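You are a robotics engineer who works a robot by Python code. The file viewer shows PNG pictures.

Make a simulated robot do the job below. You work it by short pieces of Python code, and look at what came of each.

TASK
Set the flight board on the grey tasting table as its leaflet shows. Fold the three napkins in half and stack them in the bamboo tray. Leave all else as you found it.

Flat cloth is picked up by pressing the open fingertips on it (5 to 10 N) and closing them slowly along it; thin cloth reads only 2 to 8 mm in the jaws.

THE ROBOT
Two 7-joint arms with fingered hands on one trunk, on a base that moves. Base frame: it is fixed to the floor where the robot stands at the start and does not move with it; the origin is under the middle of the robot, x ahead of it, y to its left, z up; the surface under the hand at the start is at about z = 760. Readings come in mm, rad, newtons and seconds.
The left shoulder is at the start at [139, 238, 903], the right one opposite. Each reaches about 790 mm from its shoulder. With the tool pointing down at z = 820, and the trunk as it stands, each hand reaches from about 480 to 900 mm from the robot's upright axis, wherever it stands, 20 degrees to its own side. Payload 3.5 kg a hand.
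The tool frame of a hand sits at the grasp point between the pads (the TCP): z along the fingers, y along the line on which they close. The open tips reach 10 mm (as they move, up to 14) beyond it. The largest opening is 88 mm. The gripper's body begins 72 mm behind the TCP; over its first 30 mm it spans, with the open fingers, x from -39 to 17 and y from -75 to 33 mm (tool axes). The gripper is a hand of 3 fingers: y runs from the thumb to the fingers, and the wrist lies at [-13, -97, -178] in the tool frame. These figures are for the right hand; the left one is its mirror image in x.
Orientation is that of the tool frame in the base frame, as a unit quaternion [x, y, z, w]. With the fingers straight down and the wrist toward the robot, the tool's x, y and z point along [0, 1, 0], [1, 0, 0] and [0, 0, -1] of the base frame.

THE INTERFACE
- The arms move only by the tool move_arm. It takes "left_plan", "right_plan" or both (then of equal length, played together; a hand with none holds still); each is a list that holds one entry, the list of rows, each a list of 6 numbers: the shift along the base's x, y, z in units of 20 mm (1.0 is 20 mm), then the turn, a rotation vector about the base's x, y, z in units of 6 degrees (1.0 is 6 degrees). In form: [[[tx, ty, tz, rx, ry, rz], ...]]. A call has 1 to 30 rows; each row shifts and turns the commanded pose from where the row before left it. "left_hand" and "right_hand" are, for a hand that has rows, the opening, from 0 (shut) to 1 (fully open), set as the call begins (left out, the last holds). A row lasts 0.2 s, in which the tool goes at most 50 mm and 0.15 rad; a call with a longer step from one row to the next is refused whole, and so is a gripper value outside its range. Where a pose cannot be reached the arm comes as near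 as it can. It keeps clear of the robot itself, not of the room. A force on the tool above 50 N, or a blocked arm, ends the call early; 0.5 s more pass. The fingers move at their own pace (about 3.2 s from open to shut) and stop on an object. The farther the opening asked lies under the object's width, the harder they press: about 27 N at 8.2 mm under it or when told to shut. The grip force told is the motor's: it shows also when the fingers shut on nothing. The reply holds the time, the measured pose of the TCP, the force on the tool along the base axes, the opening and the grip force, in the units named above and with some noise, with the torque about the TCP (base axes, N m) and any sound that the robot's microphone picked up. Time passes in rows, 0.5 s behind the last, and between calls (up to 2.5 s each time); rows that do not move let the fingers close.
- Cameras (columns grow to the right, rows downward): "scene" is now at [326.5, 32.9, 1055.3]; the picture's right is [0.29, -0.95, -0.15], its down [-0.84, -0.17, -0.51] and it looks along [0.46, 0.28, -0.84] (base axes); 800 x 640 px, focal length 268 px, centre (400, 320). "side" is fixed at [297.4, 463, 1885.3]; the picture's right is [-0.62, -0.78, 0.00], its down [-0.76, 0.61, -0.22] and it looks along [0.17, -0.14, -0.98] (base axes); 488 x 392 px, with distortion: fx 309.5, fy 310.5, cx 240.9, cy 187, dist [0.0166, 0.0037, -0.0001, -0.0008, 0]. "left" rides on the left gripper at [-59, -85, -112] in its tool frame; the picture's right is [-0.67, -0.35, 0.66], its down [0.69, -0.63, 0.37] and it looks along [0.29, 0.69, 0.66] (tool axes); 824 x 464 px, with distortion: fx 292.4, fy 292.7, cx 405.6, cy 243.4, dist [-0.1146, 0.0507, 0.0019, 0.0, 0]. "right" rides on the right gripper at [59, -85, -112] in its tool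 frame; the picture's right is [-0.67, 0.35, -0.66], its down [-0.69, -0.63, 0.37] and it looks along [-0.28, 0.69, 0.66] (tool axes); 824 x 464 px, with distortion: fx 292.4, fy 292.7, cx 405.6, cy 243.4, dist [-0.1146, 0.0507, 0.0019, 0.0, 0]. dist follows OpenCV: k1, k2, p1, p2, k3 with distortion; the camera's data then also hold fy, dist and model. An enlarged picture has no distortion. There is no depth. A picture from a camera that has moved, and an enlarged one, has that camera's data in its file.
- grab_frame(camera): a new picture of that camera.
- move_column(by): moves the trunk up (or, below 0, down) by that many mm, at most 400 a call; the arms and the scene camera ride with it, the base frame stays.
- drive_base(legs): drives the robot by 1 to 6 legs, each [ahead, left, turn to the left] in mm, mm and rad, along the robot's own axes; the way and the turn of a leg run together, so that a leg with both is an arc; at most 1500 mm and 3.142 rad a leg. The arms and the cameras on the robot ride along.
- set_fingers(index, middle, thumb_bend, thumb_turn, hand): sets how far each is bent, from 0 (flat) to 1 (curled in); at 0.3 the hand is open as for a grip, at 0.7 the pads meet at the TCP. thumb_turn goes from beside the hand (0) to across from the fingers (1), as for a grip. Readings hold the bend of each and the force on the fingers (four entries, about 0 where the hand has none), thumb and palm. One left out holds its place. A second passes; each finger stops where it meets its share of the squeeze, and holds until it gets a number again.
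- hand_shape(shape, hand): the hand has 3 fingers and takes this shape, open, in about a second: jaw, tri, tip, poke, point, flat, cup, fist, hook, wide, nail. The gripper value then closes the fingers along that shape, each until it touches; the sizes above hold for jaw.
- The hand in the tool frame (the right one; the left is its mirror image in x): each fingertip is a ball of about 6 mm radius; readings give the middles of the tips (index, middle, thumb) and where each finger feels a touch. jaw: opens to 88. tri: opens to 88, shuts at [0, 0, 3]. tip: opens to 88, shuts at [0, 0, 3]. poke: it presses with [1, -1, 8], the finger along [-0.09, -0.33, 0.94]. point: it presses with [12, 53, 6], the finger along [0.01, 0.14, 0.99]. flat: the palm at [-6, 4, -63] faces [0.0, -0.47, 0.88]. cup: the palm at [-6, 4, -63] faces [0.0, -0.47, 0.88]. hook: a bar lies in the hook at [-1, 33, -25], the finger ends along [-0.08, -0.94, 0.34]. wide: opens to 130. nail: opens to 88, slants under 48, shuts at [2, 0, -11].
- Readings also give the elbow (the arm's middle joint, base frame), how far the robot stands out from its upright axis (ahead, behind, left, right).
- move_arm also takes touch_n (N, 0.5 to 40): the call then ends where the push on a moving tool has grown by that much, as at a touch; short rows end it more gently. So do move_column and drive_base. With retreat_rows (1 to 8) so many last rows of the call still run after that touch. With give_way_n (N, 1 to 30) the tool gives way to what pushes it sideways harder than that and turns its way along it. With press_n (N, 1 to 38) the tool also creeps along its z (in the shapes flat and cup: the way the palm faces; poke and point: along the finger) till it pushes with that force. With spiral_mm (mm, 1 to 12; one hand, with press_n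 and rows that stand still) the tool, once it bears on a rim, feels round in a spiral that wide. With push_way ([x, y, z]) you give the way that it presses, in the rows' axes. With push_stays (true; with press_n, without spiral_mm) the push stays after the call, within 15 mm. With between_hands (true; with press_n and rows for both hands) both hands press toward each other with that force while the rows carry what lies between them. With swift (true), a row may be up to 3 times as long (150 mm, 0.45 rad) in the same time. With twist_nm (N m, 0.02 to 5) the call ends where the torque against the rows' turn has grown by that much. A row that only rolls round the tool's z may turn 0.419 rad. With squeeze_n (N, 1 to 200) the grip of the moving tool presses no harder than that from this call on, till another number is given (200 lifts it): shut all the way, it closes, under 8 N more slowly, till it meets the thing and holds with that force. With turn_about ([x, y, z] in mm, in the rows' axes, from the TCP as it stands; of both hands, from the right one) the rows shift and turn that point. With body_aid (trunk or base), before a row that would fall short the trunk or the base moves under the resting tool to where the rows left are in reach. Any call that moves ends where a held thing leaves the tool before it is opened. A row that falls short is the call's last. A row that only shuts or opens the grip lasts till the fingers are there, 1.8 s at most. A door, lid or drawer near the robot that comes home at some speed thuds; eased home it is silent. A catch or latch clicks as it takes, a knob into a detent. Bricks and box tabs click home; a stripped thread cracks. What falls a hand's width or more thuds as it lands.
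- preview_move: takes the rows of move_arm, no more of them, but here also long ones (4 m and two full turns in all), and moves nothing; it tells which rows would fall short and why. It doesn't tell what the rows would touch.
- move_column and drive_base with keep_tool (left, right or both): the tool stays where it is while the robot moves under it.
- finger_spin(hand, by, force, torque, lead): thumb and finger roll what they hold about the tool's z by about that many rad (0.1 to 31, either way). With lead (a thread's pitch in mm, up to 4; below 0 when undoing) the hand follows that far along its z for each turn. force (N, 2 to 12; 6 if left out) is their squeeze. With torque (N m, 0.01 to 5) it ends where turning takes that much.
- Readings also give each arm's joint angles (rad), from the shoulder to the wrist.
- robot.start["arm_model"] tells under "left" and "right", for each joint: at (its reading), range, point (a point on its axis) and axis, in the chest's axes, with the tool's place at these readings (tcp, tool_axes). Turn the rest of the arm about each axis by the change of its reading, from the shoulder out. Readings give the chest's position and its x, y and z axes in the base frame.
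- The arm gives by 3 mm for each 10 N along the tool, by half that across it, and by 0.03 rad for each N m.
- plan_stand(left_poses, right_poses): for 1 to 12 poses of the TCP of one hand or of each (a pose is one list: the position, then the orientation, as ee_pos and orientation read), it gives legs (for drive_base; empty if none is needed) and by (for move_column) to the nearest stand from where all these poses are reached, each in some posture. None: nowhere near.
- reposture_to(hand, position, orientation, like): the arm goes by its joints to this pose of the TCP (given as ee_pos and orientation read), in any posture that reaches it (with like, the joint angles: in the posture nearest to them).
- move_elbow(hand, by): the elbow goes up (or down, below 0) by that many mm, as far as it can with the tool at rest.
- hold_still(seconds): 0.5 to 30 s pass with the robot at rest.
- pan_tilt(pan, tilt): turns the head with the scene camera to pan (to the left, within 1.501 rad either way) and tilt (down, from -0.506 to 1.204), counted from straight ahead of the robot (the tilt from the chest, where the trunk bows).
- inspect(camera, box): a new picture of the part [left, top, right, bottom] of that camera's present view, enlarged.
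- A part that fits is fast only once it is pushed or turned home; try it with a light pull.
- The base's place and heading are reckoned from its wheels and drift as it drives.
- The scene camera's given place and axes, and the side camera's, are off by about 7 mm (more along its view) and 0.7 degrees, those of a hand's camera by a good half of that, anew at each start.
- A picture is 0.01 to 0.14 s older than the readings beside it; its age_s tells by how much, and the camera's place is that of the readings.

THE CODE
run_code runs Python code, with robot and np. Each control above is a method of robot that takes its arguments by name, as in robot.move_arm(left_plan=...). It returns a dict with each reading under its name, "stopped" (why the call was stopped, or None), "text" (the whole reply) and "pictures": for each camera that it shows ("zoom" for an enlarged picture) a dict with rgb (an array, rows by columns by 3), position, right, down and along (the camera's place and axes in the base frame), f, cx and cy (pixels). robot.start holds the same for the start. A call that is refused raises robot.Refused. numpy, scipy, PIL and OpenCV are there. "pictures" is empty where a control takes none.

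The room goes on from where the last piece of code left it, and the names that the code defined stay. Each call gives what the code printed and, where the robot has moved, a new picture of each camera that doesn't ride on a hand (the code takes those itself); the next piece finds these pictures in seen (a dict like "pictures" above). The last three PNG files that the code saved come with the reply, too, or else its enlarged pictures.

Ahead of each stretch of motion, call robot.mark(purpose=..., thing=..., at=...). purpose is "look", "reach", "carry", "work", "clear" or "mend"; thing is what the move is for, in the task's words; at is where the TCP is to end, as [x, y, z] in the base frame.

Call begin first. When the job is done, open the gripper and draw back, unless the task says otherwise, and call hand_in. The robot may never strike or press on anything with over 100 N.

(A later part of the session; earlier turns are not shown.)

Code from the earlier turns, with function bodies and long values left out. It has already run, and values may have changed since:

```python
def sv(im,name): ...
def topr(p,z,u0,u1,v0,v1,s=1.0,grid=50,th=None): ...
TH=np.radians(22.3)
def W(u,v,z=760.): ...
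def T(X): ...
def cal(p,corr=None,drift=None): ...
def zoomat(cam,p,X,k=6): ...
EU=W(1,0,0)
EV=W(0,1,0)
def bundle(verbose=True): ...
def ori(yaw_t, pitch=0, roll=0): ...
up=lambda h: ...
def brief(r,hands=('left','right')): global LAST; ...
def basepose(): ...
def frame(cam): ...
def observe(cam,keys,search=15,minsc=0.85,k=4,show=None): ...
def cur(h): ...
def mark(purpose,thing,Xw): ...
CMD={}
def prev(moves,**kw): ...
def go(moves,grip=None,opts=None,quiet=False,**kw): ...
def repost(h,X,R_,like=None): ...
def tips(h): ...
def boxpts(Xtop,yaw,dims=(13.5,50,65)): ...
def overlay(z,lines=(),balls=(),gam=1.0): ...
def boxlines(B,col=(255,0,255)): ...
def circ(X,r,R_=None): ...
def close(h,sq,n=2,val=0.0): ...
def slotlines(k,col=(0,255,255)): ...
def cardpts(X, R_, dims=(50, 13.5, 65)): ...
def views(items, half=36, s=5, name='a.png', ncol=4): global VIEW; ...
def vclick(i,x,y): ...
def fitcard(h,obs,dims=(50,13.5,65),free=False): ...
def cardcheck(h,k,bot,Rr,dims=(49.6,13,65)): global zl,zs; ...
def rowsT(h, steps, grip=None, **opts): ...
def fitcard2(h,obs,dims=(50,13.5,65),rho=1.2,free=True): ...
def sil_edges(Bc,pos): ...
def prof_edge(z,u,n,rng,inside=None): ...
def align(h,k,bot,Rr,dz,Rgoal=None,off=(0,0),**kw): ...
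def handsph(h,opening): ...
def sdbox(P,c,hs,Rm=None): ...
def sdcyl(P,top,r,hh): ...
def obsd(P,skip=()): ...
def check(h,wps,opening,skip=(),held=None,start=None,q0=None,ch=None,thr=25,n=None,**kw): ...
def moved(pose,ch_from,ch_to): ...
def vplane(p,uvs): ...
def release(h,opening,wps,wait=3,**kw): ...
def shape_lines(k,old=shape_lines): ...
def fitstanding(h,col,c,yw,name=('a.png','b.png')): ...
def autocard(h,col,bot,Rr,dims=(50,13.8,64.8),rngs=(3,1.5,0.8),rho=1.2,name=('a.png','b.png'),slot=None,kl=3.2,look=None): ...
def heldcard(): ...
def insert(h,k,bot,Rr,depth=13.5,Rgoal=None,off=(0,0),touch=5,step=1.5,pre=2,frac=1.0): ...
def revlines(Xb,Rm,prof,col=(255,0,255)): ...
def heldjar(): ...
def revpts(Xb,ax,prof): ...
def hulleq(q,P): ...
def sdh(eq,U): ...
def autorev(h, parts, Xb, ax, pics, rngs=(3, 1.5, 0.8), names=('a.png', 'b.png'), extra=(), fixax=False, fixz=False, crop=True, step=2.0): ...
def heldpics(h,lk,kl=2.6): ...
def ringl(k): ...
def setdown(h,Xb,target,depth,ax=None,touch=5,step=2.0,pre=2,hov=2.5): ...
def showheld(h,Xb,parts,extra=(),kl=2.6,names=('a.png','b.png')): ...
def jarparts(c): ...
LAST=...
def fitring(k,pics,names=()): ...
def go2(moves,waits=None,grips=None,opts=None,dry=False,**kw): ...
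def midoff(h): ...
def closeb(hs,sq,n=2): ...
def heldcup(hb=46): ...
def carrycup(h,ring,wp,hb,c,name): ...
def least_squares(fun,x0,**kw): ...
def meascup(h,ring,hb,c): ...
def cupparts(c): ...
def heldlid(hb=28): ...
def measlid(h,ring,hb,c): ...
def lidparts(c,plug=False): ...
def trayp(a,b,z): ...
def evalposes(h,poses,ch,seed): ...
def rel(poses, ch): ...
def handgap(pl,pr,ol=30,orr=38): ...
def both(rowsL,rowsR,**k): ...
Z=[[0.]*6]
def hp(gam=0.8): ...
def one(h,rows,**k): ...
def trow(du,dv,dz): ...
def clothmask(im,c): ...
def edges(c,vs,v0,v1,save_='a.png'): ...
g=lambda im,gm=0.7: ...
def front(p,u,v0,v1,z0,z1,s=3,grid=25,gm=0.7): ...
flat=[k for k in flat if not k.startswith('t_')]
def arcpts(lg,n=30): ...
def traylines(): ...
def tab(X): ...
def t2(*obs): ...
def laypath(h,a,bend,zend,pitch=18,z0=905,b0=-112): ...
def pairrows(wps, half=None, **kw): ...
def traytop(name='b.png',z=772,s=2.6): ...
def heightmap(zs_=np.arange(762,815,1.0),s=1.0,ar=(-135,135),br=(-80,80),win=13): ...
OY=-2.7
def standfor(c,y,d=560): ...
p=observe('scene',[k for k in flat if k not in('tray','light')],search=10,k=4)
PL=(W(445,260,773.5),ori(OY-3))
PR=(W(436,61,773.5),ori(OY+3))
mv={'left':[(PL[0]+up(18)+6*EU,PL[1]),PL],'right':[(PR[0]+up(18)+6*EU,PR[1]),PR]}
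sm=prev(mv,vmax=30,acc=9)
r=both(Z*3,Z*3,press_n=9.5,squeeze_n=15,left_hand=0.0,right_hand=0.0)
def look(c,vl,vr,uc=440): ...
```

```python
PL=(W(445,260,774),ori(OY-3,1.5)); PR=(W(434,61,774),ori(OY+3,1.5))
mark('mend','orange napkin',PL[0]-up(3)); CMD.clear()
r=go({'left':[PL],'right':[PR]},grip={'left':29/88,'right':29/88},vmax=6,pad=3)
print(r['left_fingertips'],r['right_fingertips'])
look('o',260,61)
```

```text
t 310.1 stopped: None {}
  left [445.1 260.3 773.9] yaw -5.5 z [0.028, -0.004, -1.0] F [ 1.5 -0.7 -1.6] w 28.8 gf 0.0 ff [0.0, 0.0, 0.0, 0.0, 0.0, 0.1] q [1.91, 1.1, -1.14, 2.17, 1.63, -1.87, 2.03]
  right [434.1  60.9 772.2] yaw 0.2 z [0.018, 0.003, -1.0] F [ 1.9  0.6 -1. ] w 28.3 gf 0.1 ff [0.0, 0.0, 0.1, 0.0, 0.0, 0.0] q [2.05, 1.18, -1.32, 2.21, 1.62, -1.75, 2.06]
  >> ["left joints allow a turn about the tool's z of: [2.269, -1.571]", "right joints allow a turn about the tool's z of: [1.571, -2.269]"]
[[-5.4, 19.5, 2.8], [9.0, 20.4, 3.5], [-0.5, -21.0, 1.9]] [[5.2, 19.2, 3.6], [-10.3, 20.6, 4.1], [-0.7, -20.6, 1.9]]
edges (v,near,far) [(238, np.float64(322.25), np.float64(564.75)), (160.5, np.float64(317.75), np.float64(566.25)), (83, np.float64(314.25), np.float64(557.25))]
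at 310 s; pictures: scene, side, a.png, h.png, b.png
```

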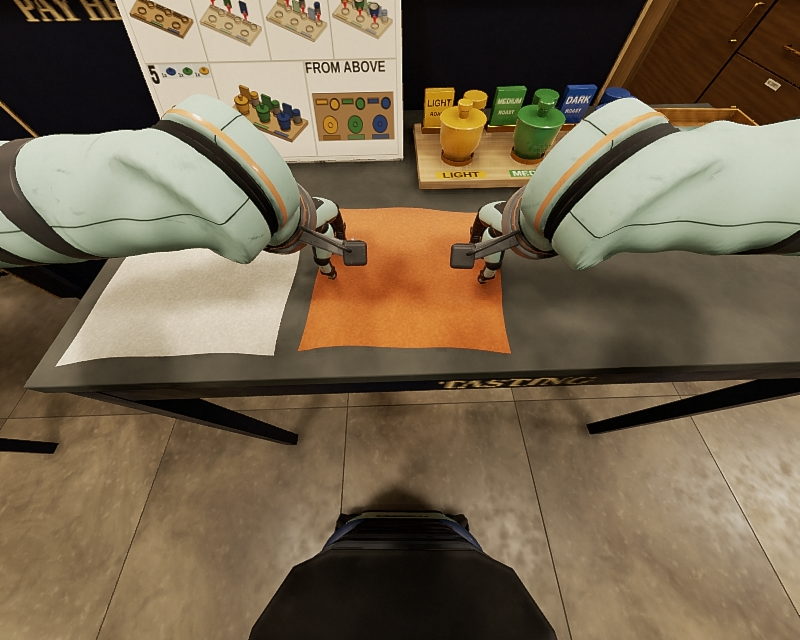

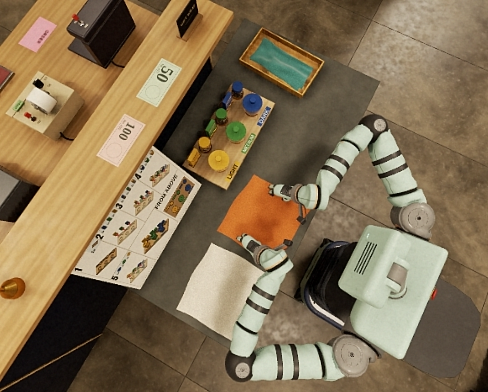

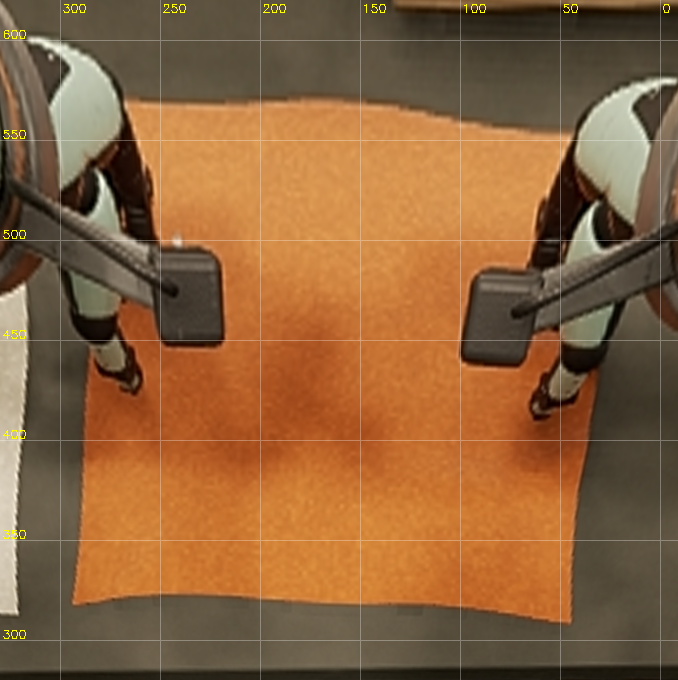

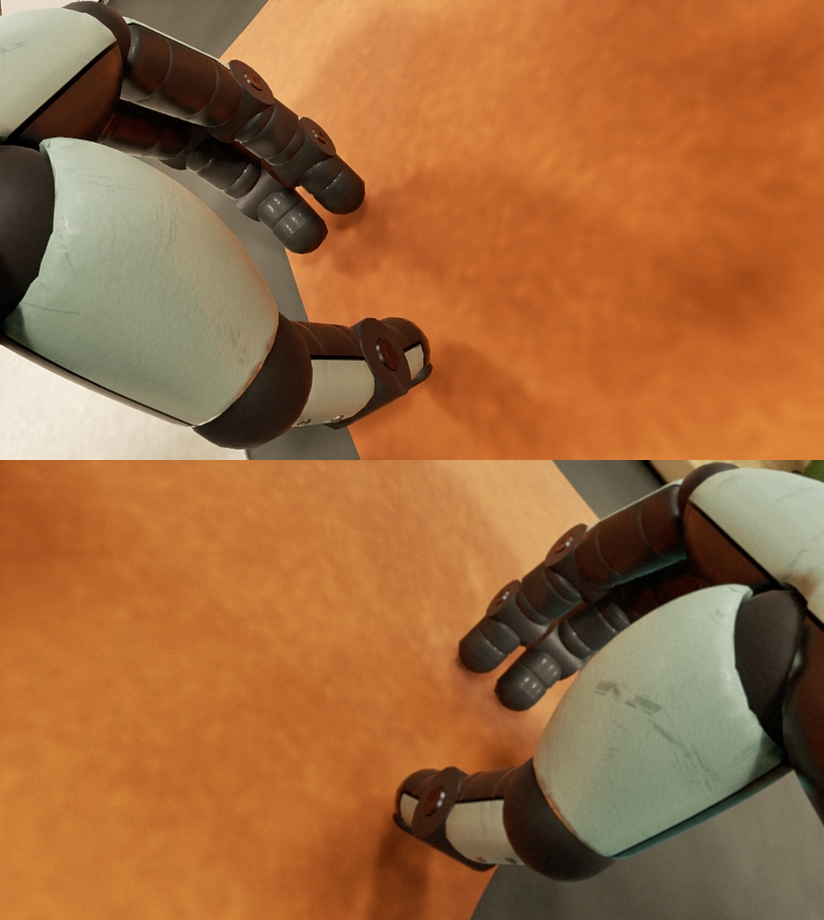

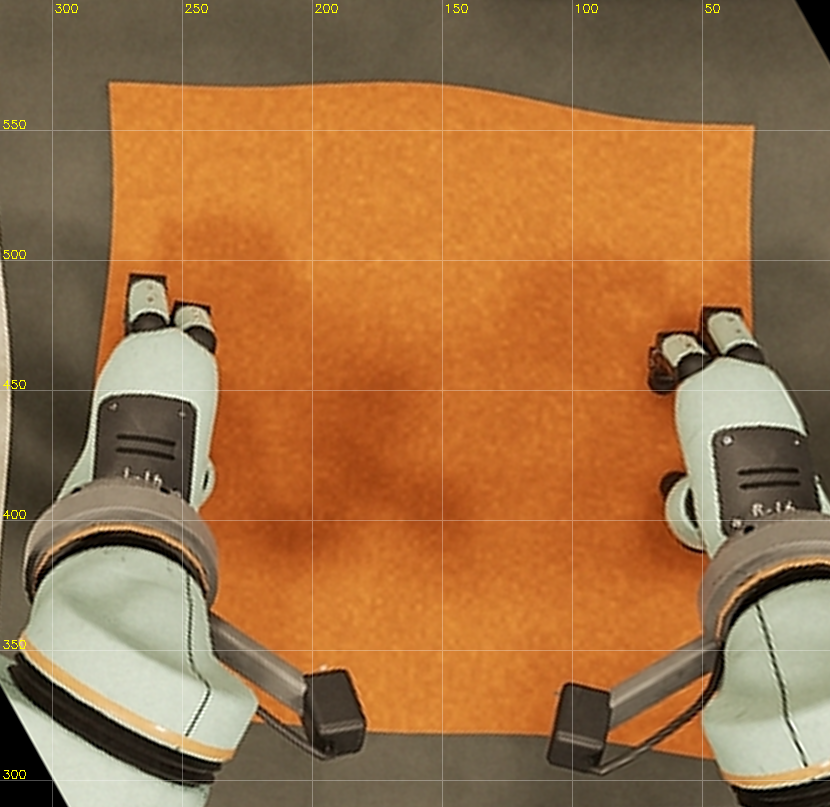

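```python
r=both(Z*8,Z*8,press_n=10); print(r['left_mean force'],r['right_mean force'])
mark('work','orange napkin',cur('left')[0])
r=both(Z*2,Z*2,press_n=10,squeeze_n=15,left_hand=20/88,right_hand=20/88)
look('o',260,61)
```

```text
t 312.2 stopped: None {}
  left [444.9 260.  770.6] yaw -5.5 z [0.025, -0.003, -1.0] F [ 0.8  1.5 10.2] w 30.0 gf 0.0 ff [0.0, 0.1, 0.0, 0.0, 0.0, 0.0] q [1.9, 1.1, -1.14, 2.17, 1.61, -1.86, 2.02]
  right [433.5  61.2 770.8] yaw 0.2 z [0.019, 0.004, -1.0] F [ 1.4 -0.6  8.6] w 26.9 gf 0.1 ff [0.0, 0.0, 0.0, 0.0, 0.8, 0.0] q [2.04, 1.18, -1.32, 2.21, 1.61, -1.74, 2.06]
   [[-5.4, 19.5, 2.8], [9.0, 20.4, 3.5], [-0.5, -21.0, 1.9]] [[5.2, 19.2, 3.6], [-9.6, 19.8, 3.6], [-0.5, -20.4, 2.5]]
[-0.43, 0.45, 9.31] [1.31, 0.28, 9.69]
t 314.3 stopped: None {}
  left [445.3 259.8 768.6] yaw -5.5 z [0.035, -0.004, -0.999] F [ 3.   0.3 13. ] w 13.2 gf 0.6 ff [0.1, 0.1, 0.0, 0.0, 1.0, 0.0] q [1.89, 1.1, -1.14, 2.17, 1.6, -1.86, 2.03]
  right [434.   61.2 768.4] yaw 0.2 z [0.028, 0.005, -1.0] F [ 2.2  0.7 10. ] w 13.6 gf 0.5 ff [0.1, 0.0, 0.1, 0.0, 0.1, 0.0] q [2.04, 1.17, -1.32, 2.21, 1.59, -1.74, 2.06]
   [[-4.9, 7.9, 1.9], [9.3, 11.7, 2.5], [-1.0, -5.8, -0.1]] [[5.3, 8.5, 2.2], [-8.9, 10.9, 1.9], [1.1, -5.0, -0.5]]
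edges (v,near,far) [(238, np.float64(327.75), np.float64(564.25)), (160.5, np.float64(324.75), np.float64(570.75)), (83, np.float64(322.75), np.float64(552.75))]
at 314 s; pictures: scene, side, a.png, h.png, b.png
```

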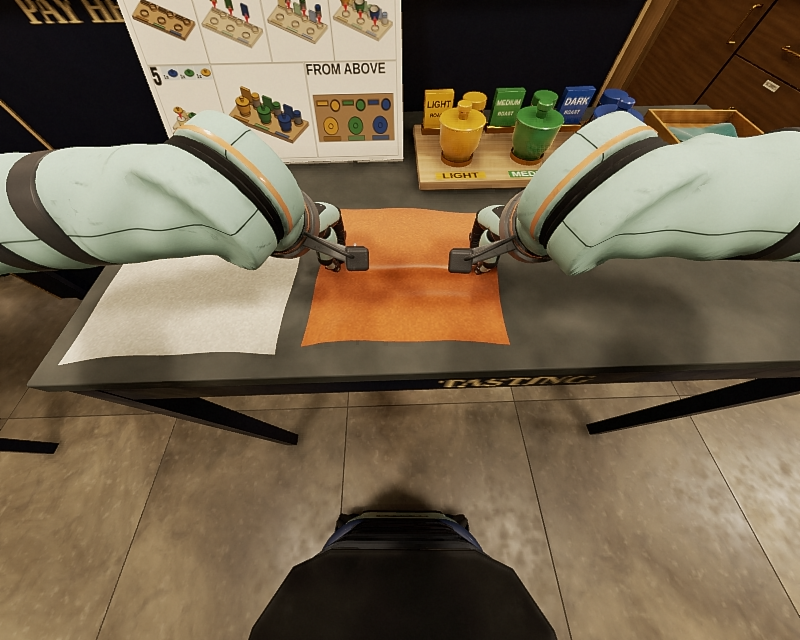

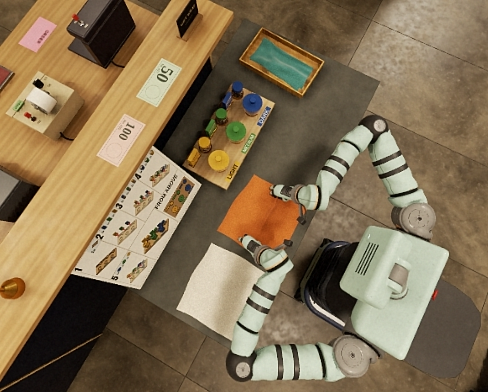

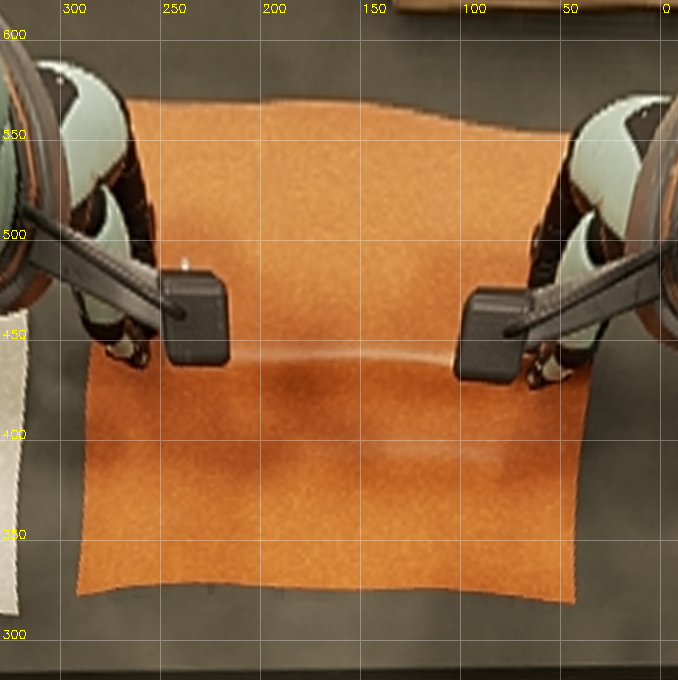

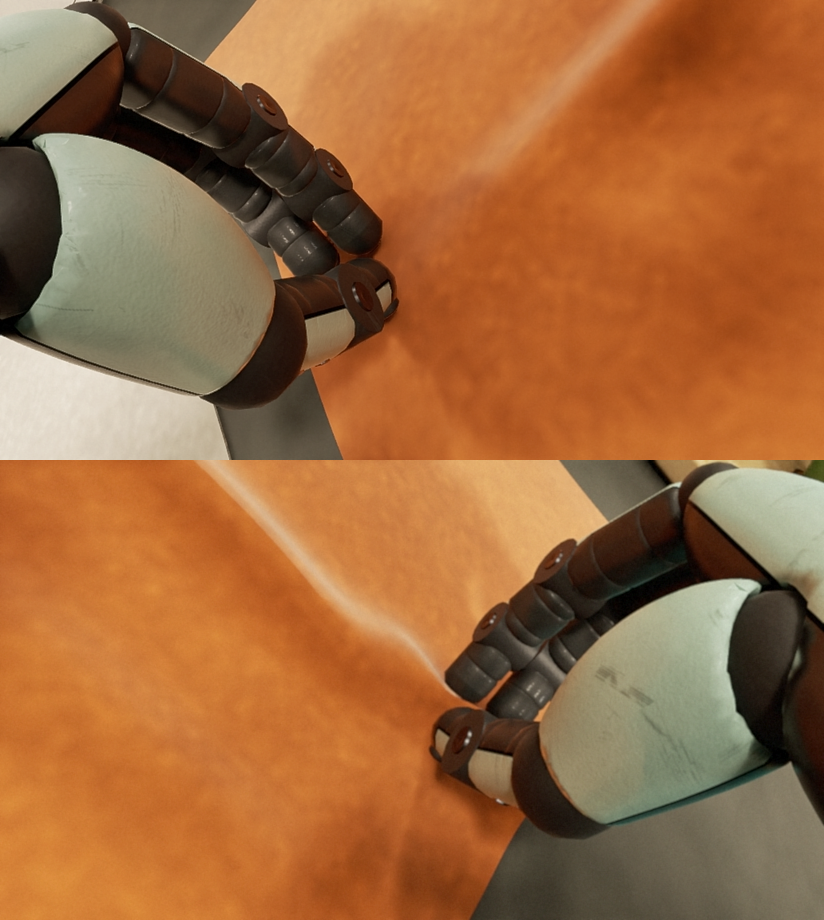

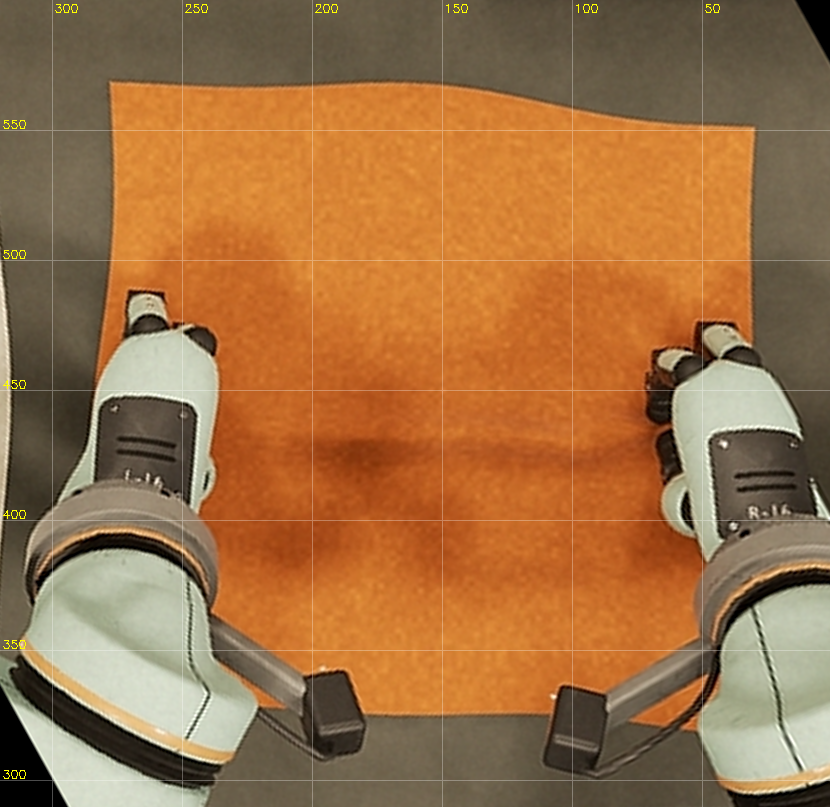

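```python
PL=(W(447,260,774.5),ori(OY-3,0)); PR=(W(436.5,61,774.5),ori(OY+3,0))
mark('mend','orange napkin',PL[0]-up(3)); CMD.clear()
r=go({'left':[(PL[0]+up(3),PL[1])],'right':[(PR[0]+up(3),PR[1])]},grip={'left':56/88,'right':56/88},vmax=8,pad=5)
r=both(Z*9,Z*9,press_n=10); print(r['left_mean force'],r['right_mean force'])
look('o',260,61)
```

```text
t 316.3 stopped: None {}
  left [446.5 259.9 772.7] yaw -5.9 z [-0.006, -0.001, -1.0] F [-0.4  0.5 -1.6] w 55.4 gf 0.0 ff [0.0, 0.0, 0.0, 0.1, 0.0, 0.0] q [1.91, 1.1, -1.13, 2.14, 1.66, -1.86, 2.0]
  right [436.6  61.  773. ] yaw 0.2 z [-0.002, -0.001, -1.0] F [ 0.   0.  -1.7] w 58.5 gf 0.1 ff [0.1, 0.1, 0.0, 0.1, 0.1, 0.0] q [2.06, 1.17, -1.31, 2.18, 1.65, -1.75, 2.04]
  >> ["left joints allow a turn about the tool's z of: [2.269, -1.571]", "right joints allow a turn about the tool's z of: [1.571, -2.269]"]
t 318.6 stopped: None {}
  left [447.  259.5 770.3] yaw -5.9 z [0.003, -0.001, -1.0] F [ 0.   1.2 10.1] w 52.8 gf 7.3 ff [0.1, 0.0, 0.0, 0.1, 0.1, 0.1] q [1.9, 1.09, -1.14, 2.14, 1.64, -1.85, 1.99]
  right [436.6  61.1 769.7] yaw 0.1 z [0.003, -0.001, -1.0] F [1.7 0.2 9.4] w 53.9 gf 0.7 ff [0.0, 0.0, 0.0, 0.0, 0.1, 0.0] q [2.04, 1.17, -1.32, 2.18, 1.63, -1.74, 2.04]
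   [[-5.4, 26.6, 2.5], [10.8, 33.3, 3.3], [-0.1, -32.8, 2.7]] [[5.1, 31.6, 3.3], [-8.0, 32.6, 3.9], [-0.4, -34.6, 1.8]]
[1.03, 0.98, 9.56] [0.94, 0.46, 9.32]
edges (v,near,far) [(238, np.float64(331.25), np.float64(565.25)), (160.5, np.float64(325.75), np.float64(570.25)), (83, np.float64(321.25), np.float64(553.75))]
at 319 s; pictures: scene, side, a.png, h.png, b.png
```

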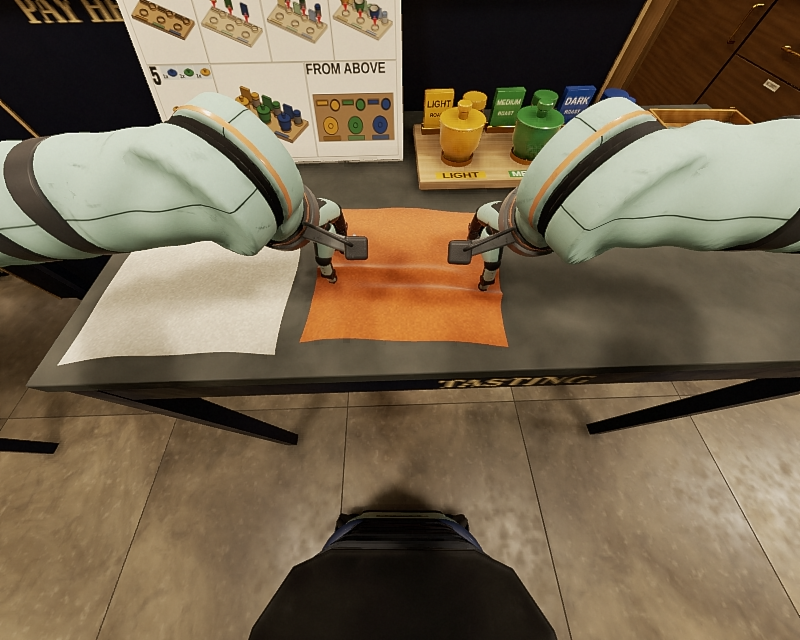

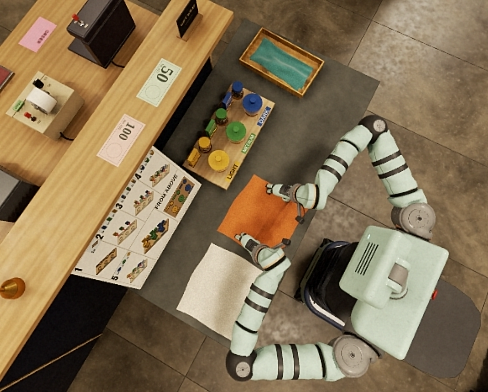

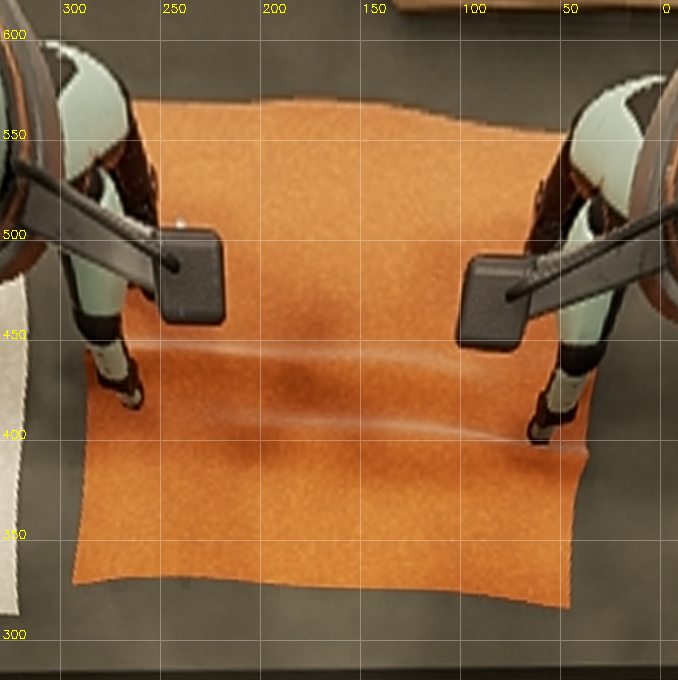

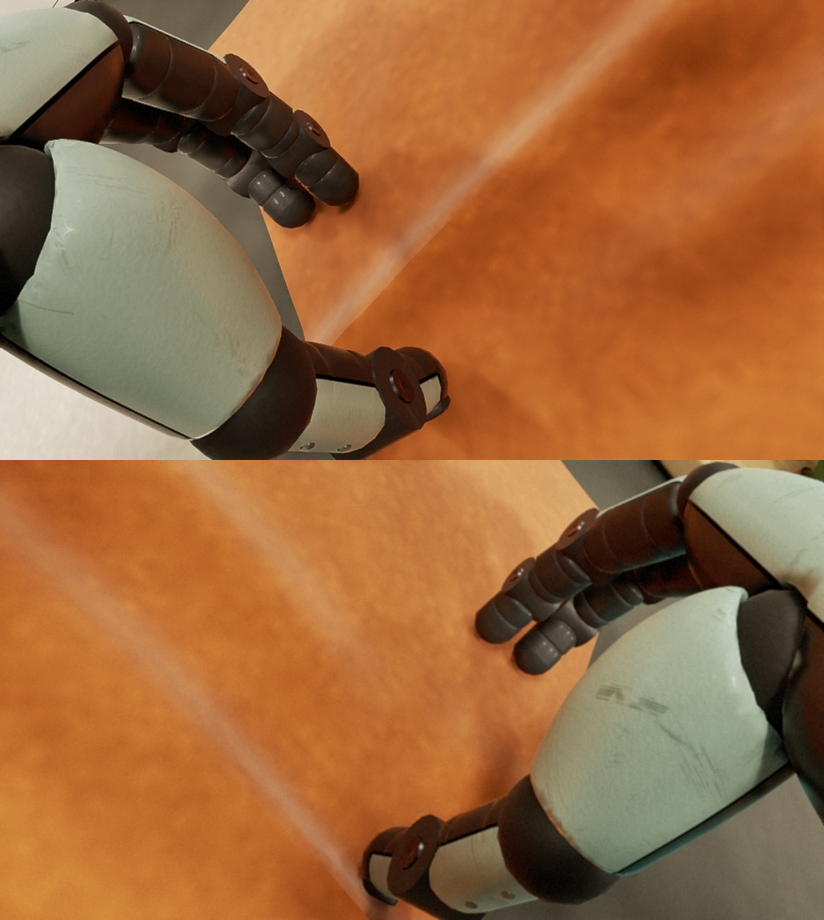

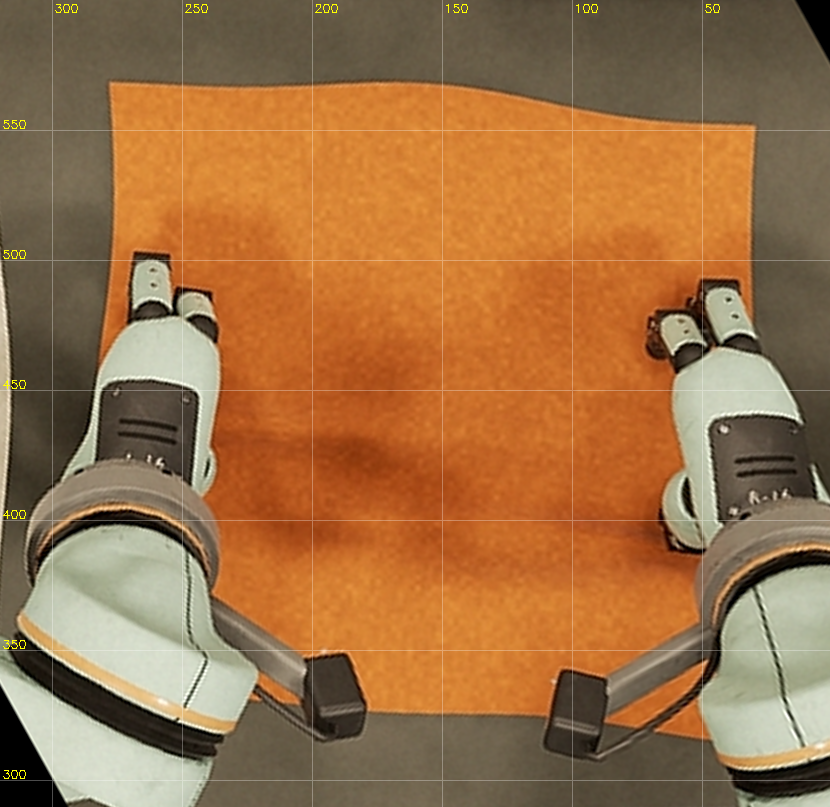

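```python
mark('work','orange napkin',cur('left')[0])
r=both(Z*2,Z*2,press_n=9.5,squeeze_n=15,left_hand=43/88,right_hand=43/88)
look('o',260,61)
```

```text
t 320.6 stopped: stopped in row 2 (right hand): the held thing left the tool; the commanded pose is now the measured one {}
  left [448.2 259.4 770.5] yaw -5.9 z [0.006, -0.001, -1.0] F [-0.  -0.1  1.1] w 42.8 gf 0.0 ff [0.1, 0.0, 0.0, 0.1, 0.0, 0.1] q [1.91, 1.1, -1.14, 2.14, 1.64, -1.86, 1.99]
  right [436.   61.2 769.9] yaw 0.2 z [0.0, 0.0, -1.0] F [-1.   1.3  2.1] w 45.8 gf 0.2 ff [0.0, 0.0, 0.0, 0.0, 0.0, 0.1] q [2.05, 1.17, -1.32, 2.19, 1.64, -1.74, 2.04]
  >> ['stopped in row 2 (right hand): the held thing left the tool; the commanded pose is now the measured one']
   [[-5.4, 26.6, 2.5], [9.0, 26.9, 2.8], [-0.2, -29.0, 2.2]] [[5.2, 28.2, 3.1], [-9.6, 28.5, 2.8], [0.1, -32.9, 2.8]]
edges (v,near,far) [(238, np.float64(332.25), np.float64(564.75)), (160.5, np.float64(328.75), np.float64(563.75)), (83, np.float64(328.75), np.float64(620.25))]
at 321 s; pictures: scene, side, a.png, h.png, b.png
```

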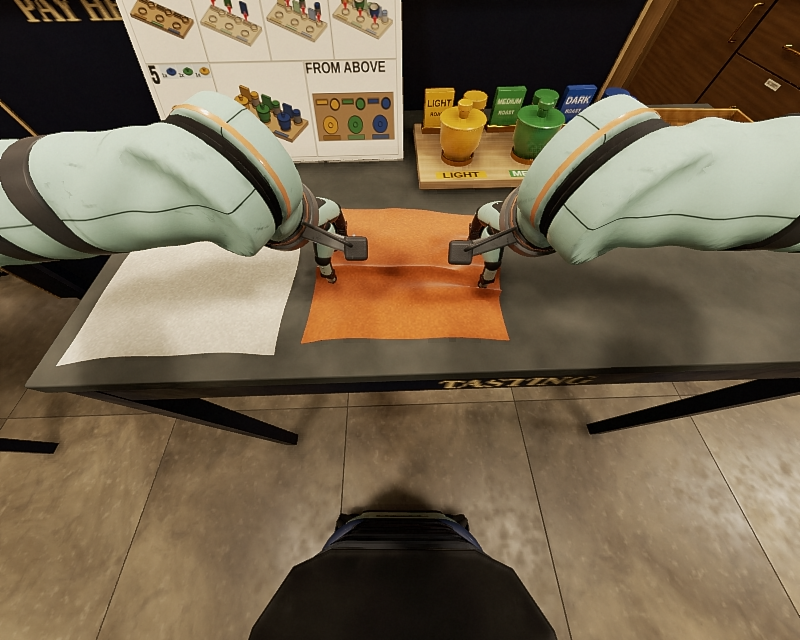

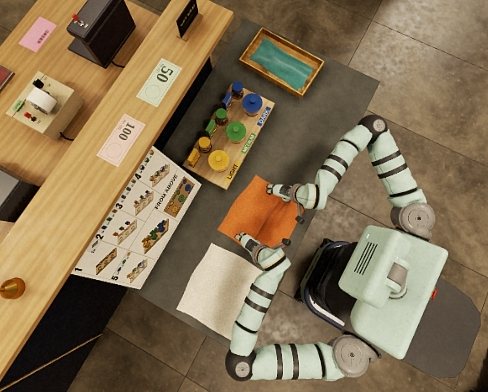

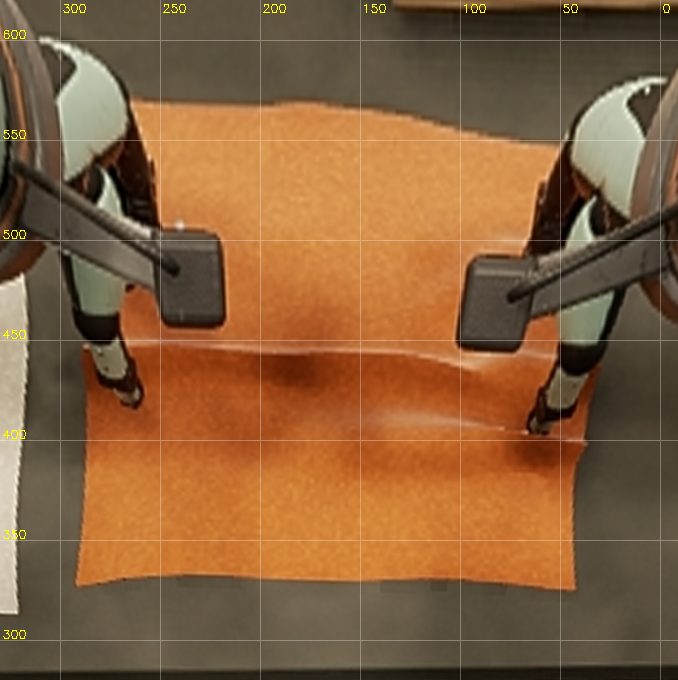

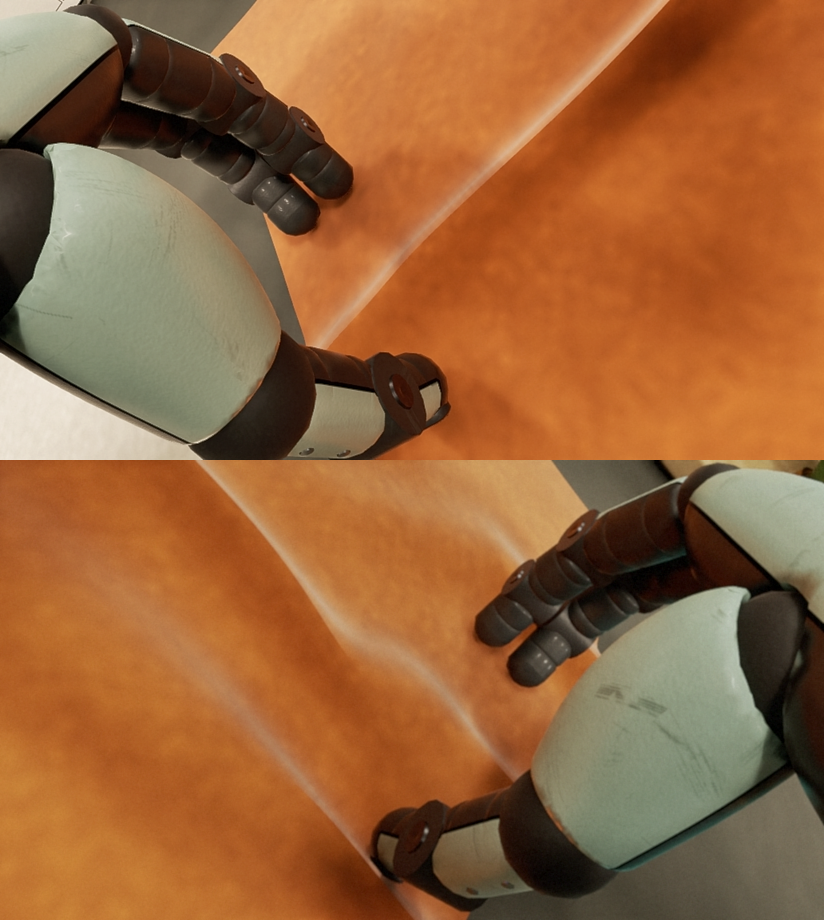

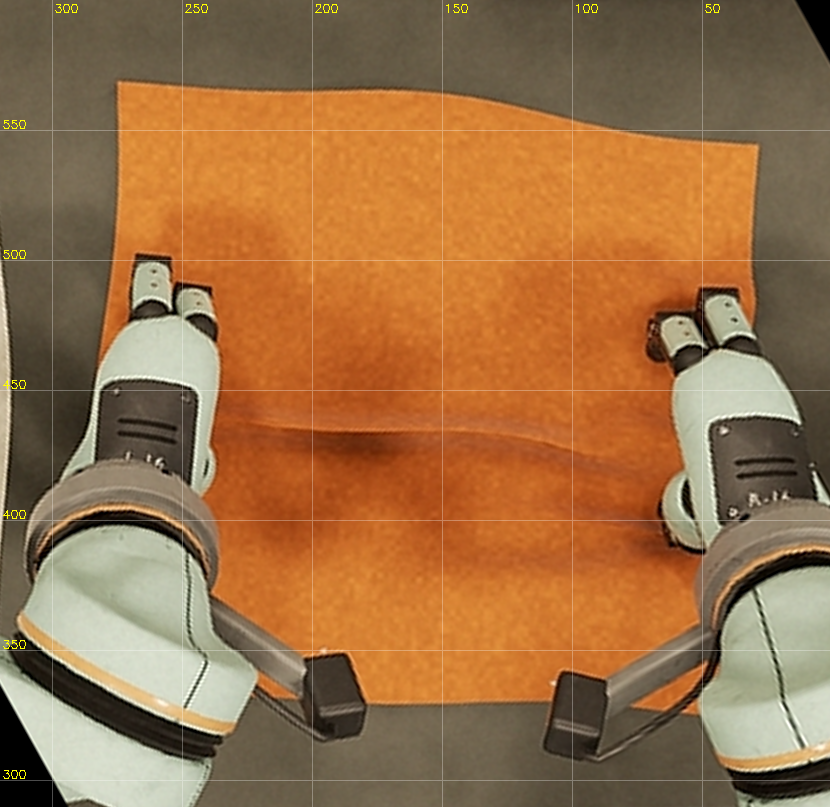

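```python
r=both(Z*5,Z*5,press_n=8)
r=both(Z*1,Z*1,press_n=8,squeeze_n=15,left_hand=28/88,right_hand=28/88)
look('o',260,61)
```

```text
t 322.5 stopped: None {}
  left [447.6 259.2 770.3] yaw -5.9 z [0.004, -0.002, -1.0] F [0.3 0.2 9.7] w 43.0 gf 0.0 ff [0.0, 0.0, 0.0, 0.0, 0.1, 0.1] q [1.9, 1.09, -1.14, 2.14, 1.63, -1.85, 1.99]
  right [435.7  61.3 770.3] yaw 0.1 z [0.006, -0.001, -1.0] F [1.  1.  7.8] w 43.3 gf 0.0 ff [0.1, 0.0, 0.1, 0.0, 0.0, 0.1] q [2.05, 1.17, -1.32, 2.18, 1.63, -1.74, 2.04]
   [[-5.4, 26.6, 2.5], [9.0, 26.9, 2.8], [0.8, -28.1, 2.7]] [[5.1, 27.4, 3.3], [-9.3, 27.7, 3.6], [-0.1, -27.3, 3.2]]
t 324.9 stopped: stopped in row 1 (right hand): the held thing left the tool; the commanded pose is now the measured one {}
  left [449.2 258.9 770.6] yaw -6.0 z [0.013, -0.002, -1.0] F [0.4 1.2 1.7] w 16.7 gf 1.3 ff [0.0, 0.1, 0.1, 0.1, 0.0, 0.1] q [1.91, 1.09, -1.14, 2.15, 1.63, -1.86, 2.0]
  right [436.9  61.  770.3] yaw 0.2 z [0.007, -0.003, -1.0] F [2.2 1.2 5.2] w 26.6 gf 0.1 ff [0.0, 0.0, 0.0, 0.0, 0.0, 0.0] q [2.05, 1.17, -1.32, 2.19, 1.63, -1.75, 2.05]
  >> ['stopped in row 1 (right hand): the held thing left the tool; the commanded pose is now the measured one']
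   [[-5.1, 12.5, 2.5], [10.1, 17.4, 3.9], [0.1, -15.0, 2.4]] [[5.3, 20.4, 2.8], [-9.4, 19.8, 4.2], [0.0, -20.6, 2.4]]
edges (v,near,far) [(238, np.float64(342.25), np.float64(555.75)), (160.5, np.float64(333.75), np.float64(559.75)), (83, np.float64(328.25), np.float64(620.25))]
at 325 s; pictures: scene, side, a.png, h.png, b.png
```

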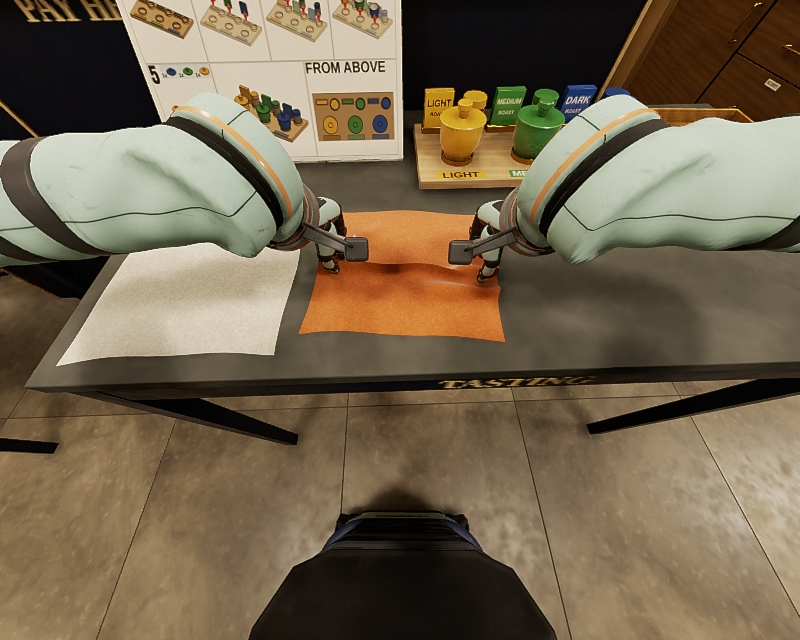

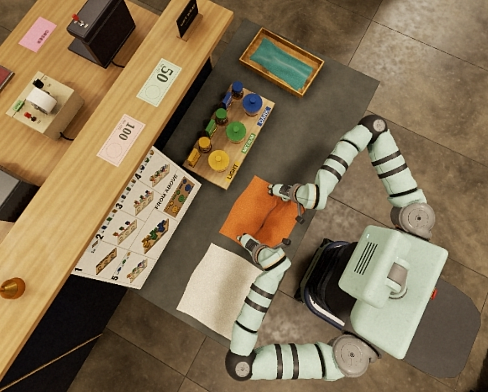

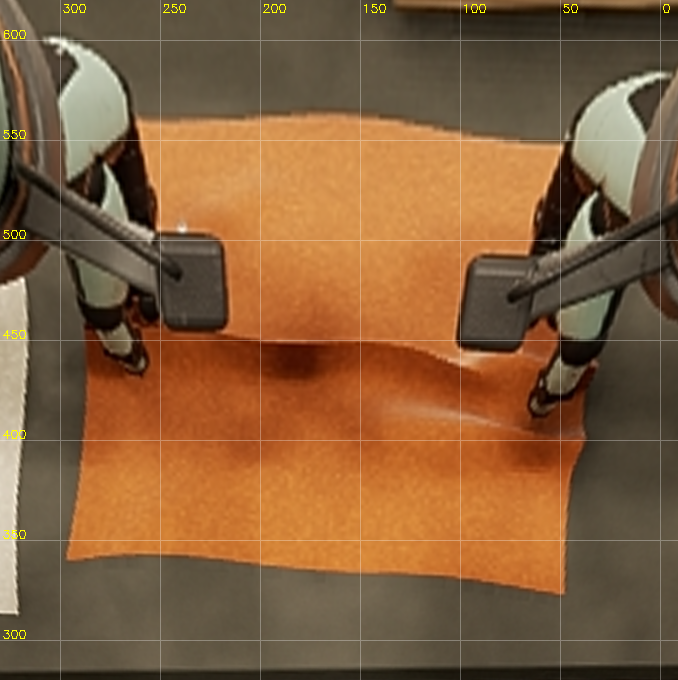

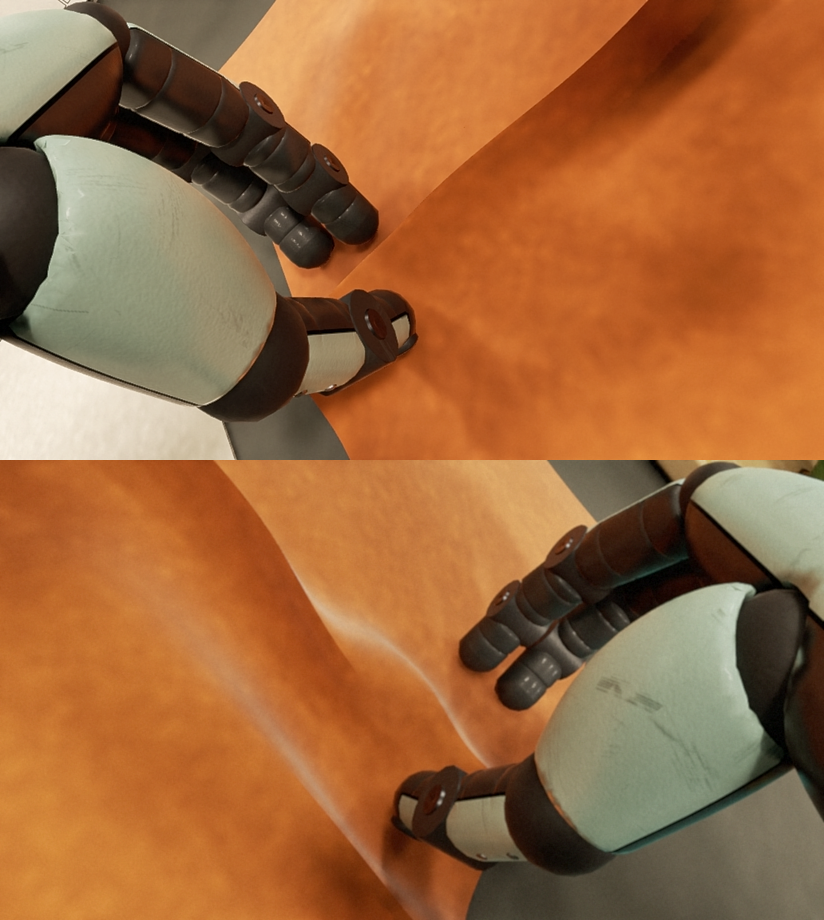

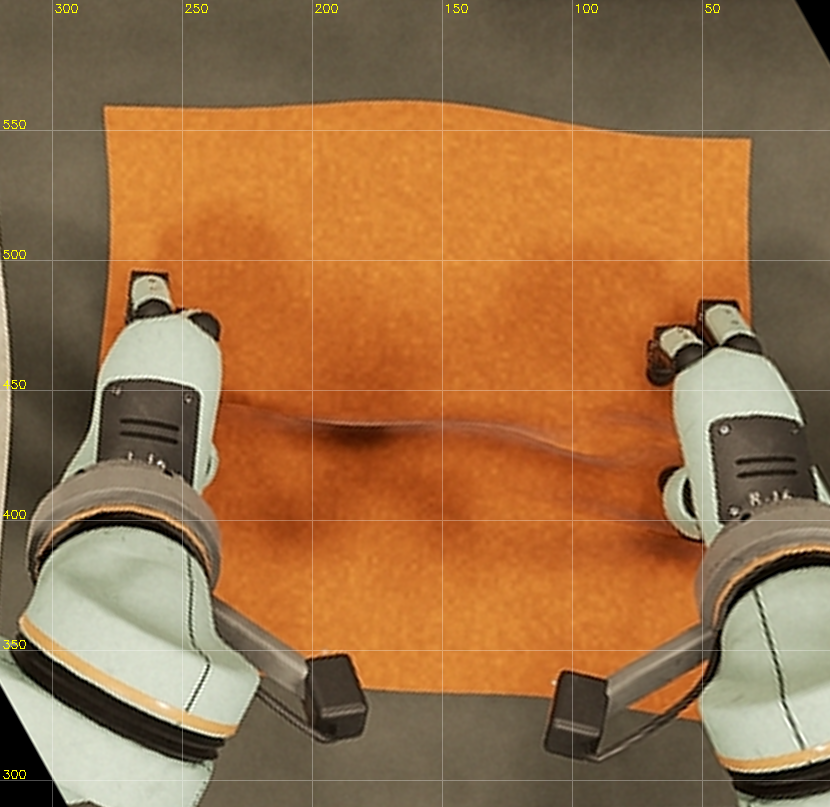

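```python
r=one('left',Z*4,press_n=8)
r=one('left',Z*2,press_n=8,squeeze_n=15,left_hand=0.0)
look('o',260,61)
```

```text
t 326.5 stopped: None {}
  left [448.8 258.9 770.1] yaw -5.9 z [0.011, -0.003, -1.0] F [-0.2  2.1  8.2] w 15.0 gf 0.2 ff [0.0, 0.0, 0.0, 0.1, 0.6, 0.0] q [1.9, 1.09, -1.14, 2.14, 1.62, -1.85, 1.99]
   [[-5.1, 12.5, 2.5], [9.5, 14.4, 3.1], [0.1, -14.4, 2.1]] [-1.36, 1.45, 6.7]
t 327.6 stopped: None {}
  left [448.6 258.9 768.9] yaw -6.0 z [0.011, -0.003, -1.0] F [-2.7  2.7  7.5] w 7.3 gf 14.9 ff [0.1, 0.0, 0.0, 0.1, 0.0, 0.0] q [1.9, 1.09, -1.14, 2.14, 1.62, -1.85, 1.99]
   [[-5.2, 5.1, 2.2], [8.8, 6.2, 1.3], [0.6, -4.8, -0.1]] [-3.2, 0.52, 6.54]
edges (v,near,far) [(238, np.float64(344.75), np.float64(555.75)), (160.5, np.float64(334.75), np.float64(558.75)), (83, np.float64(325.75), np.float64(545.75))]
at 328 s; pictures: scene, side, a.png, h.png, b.png
```

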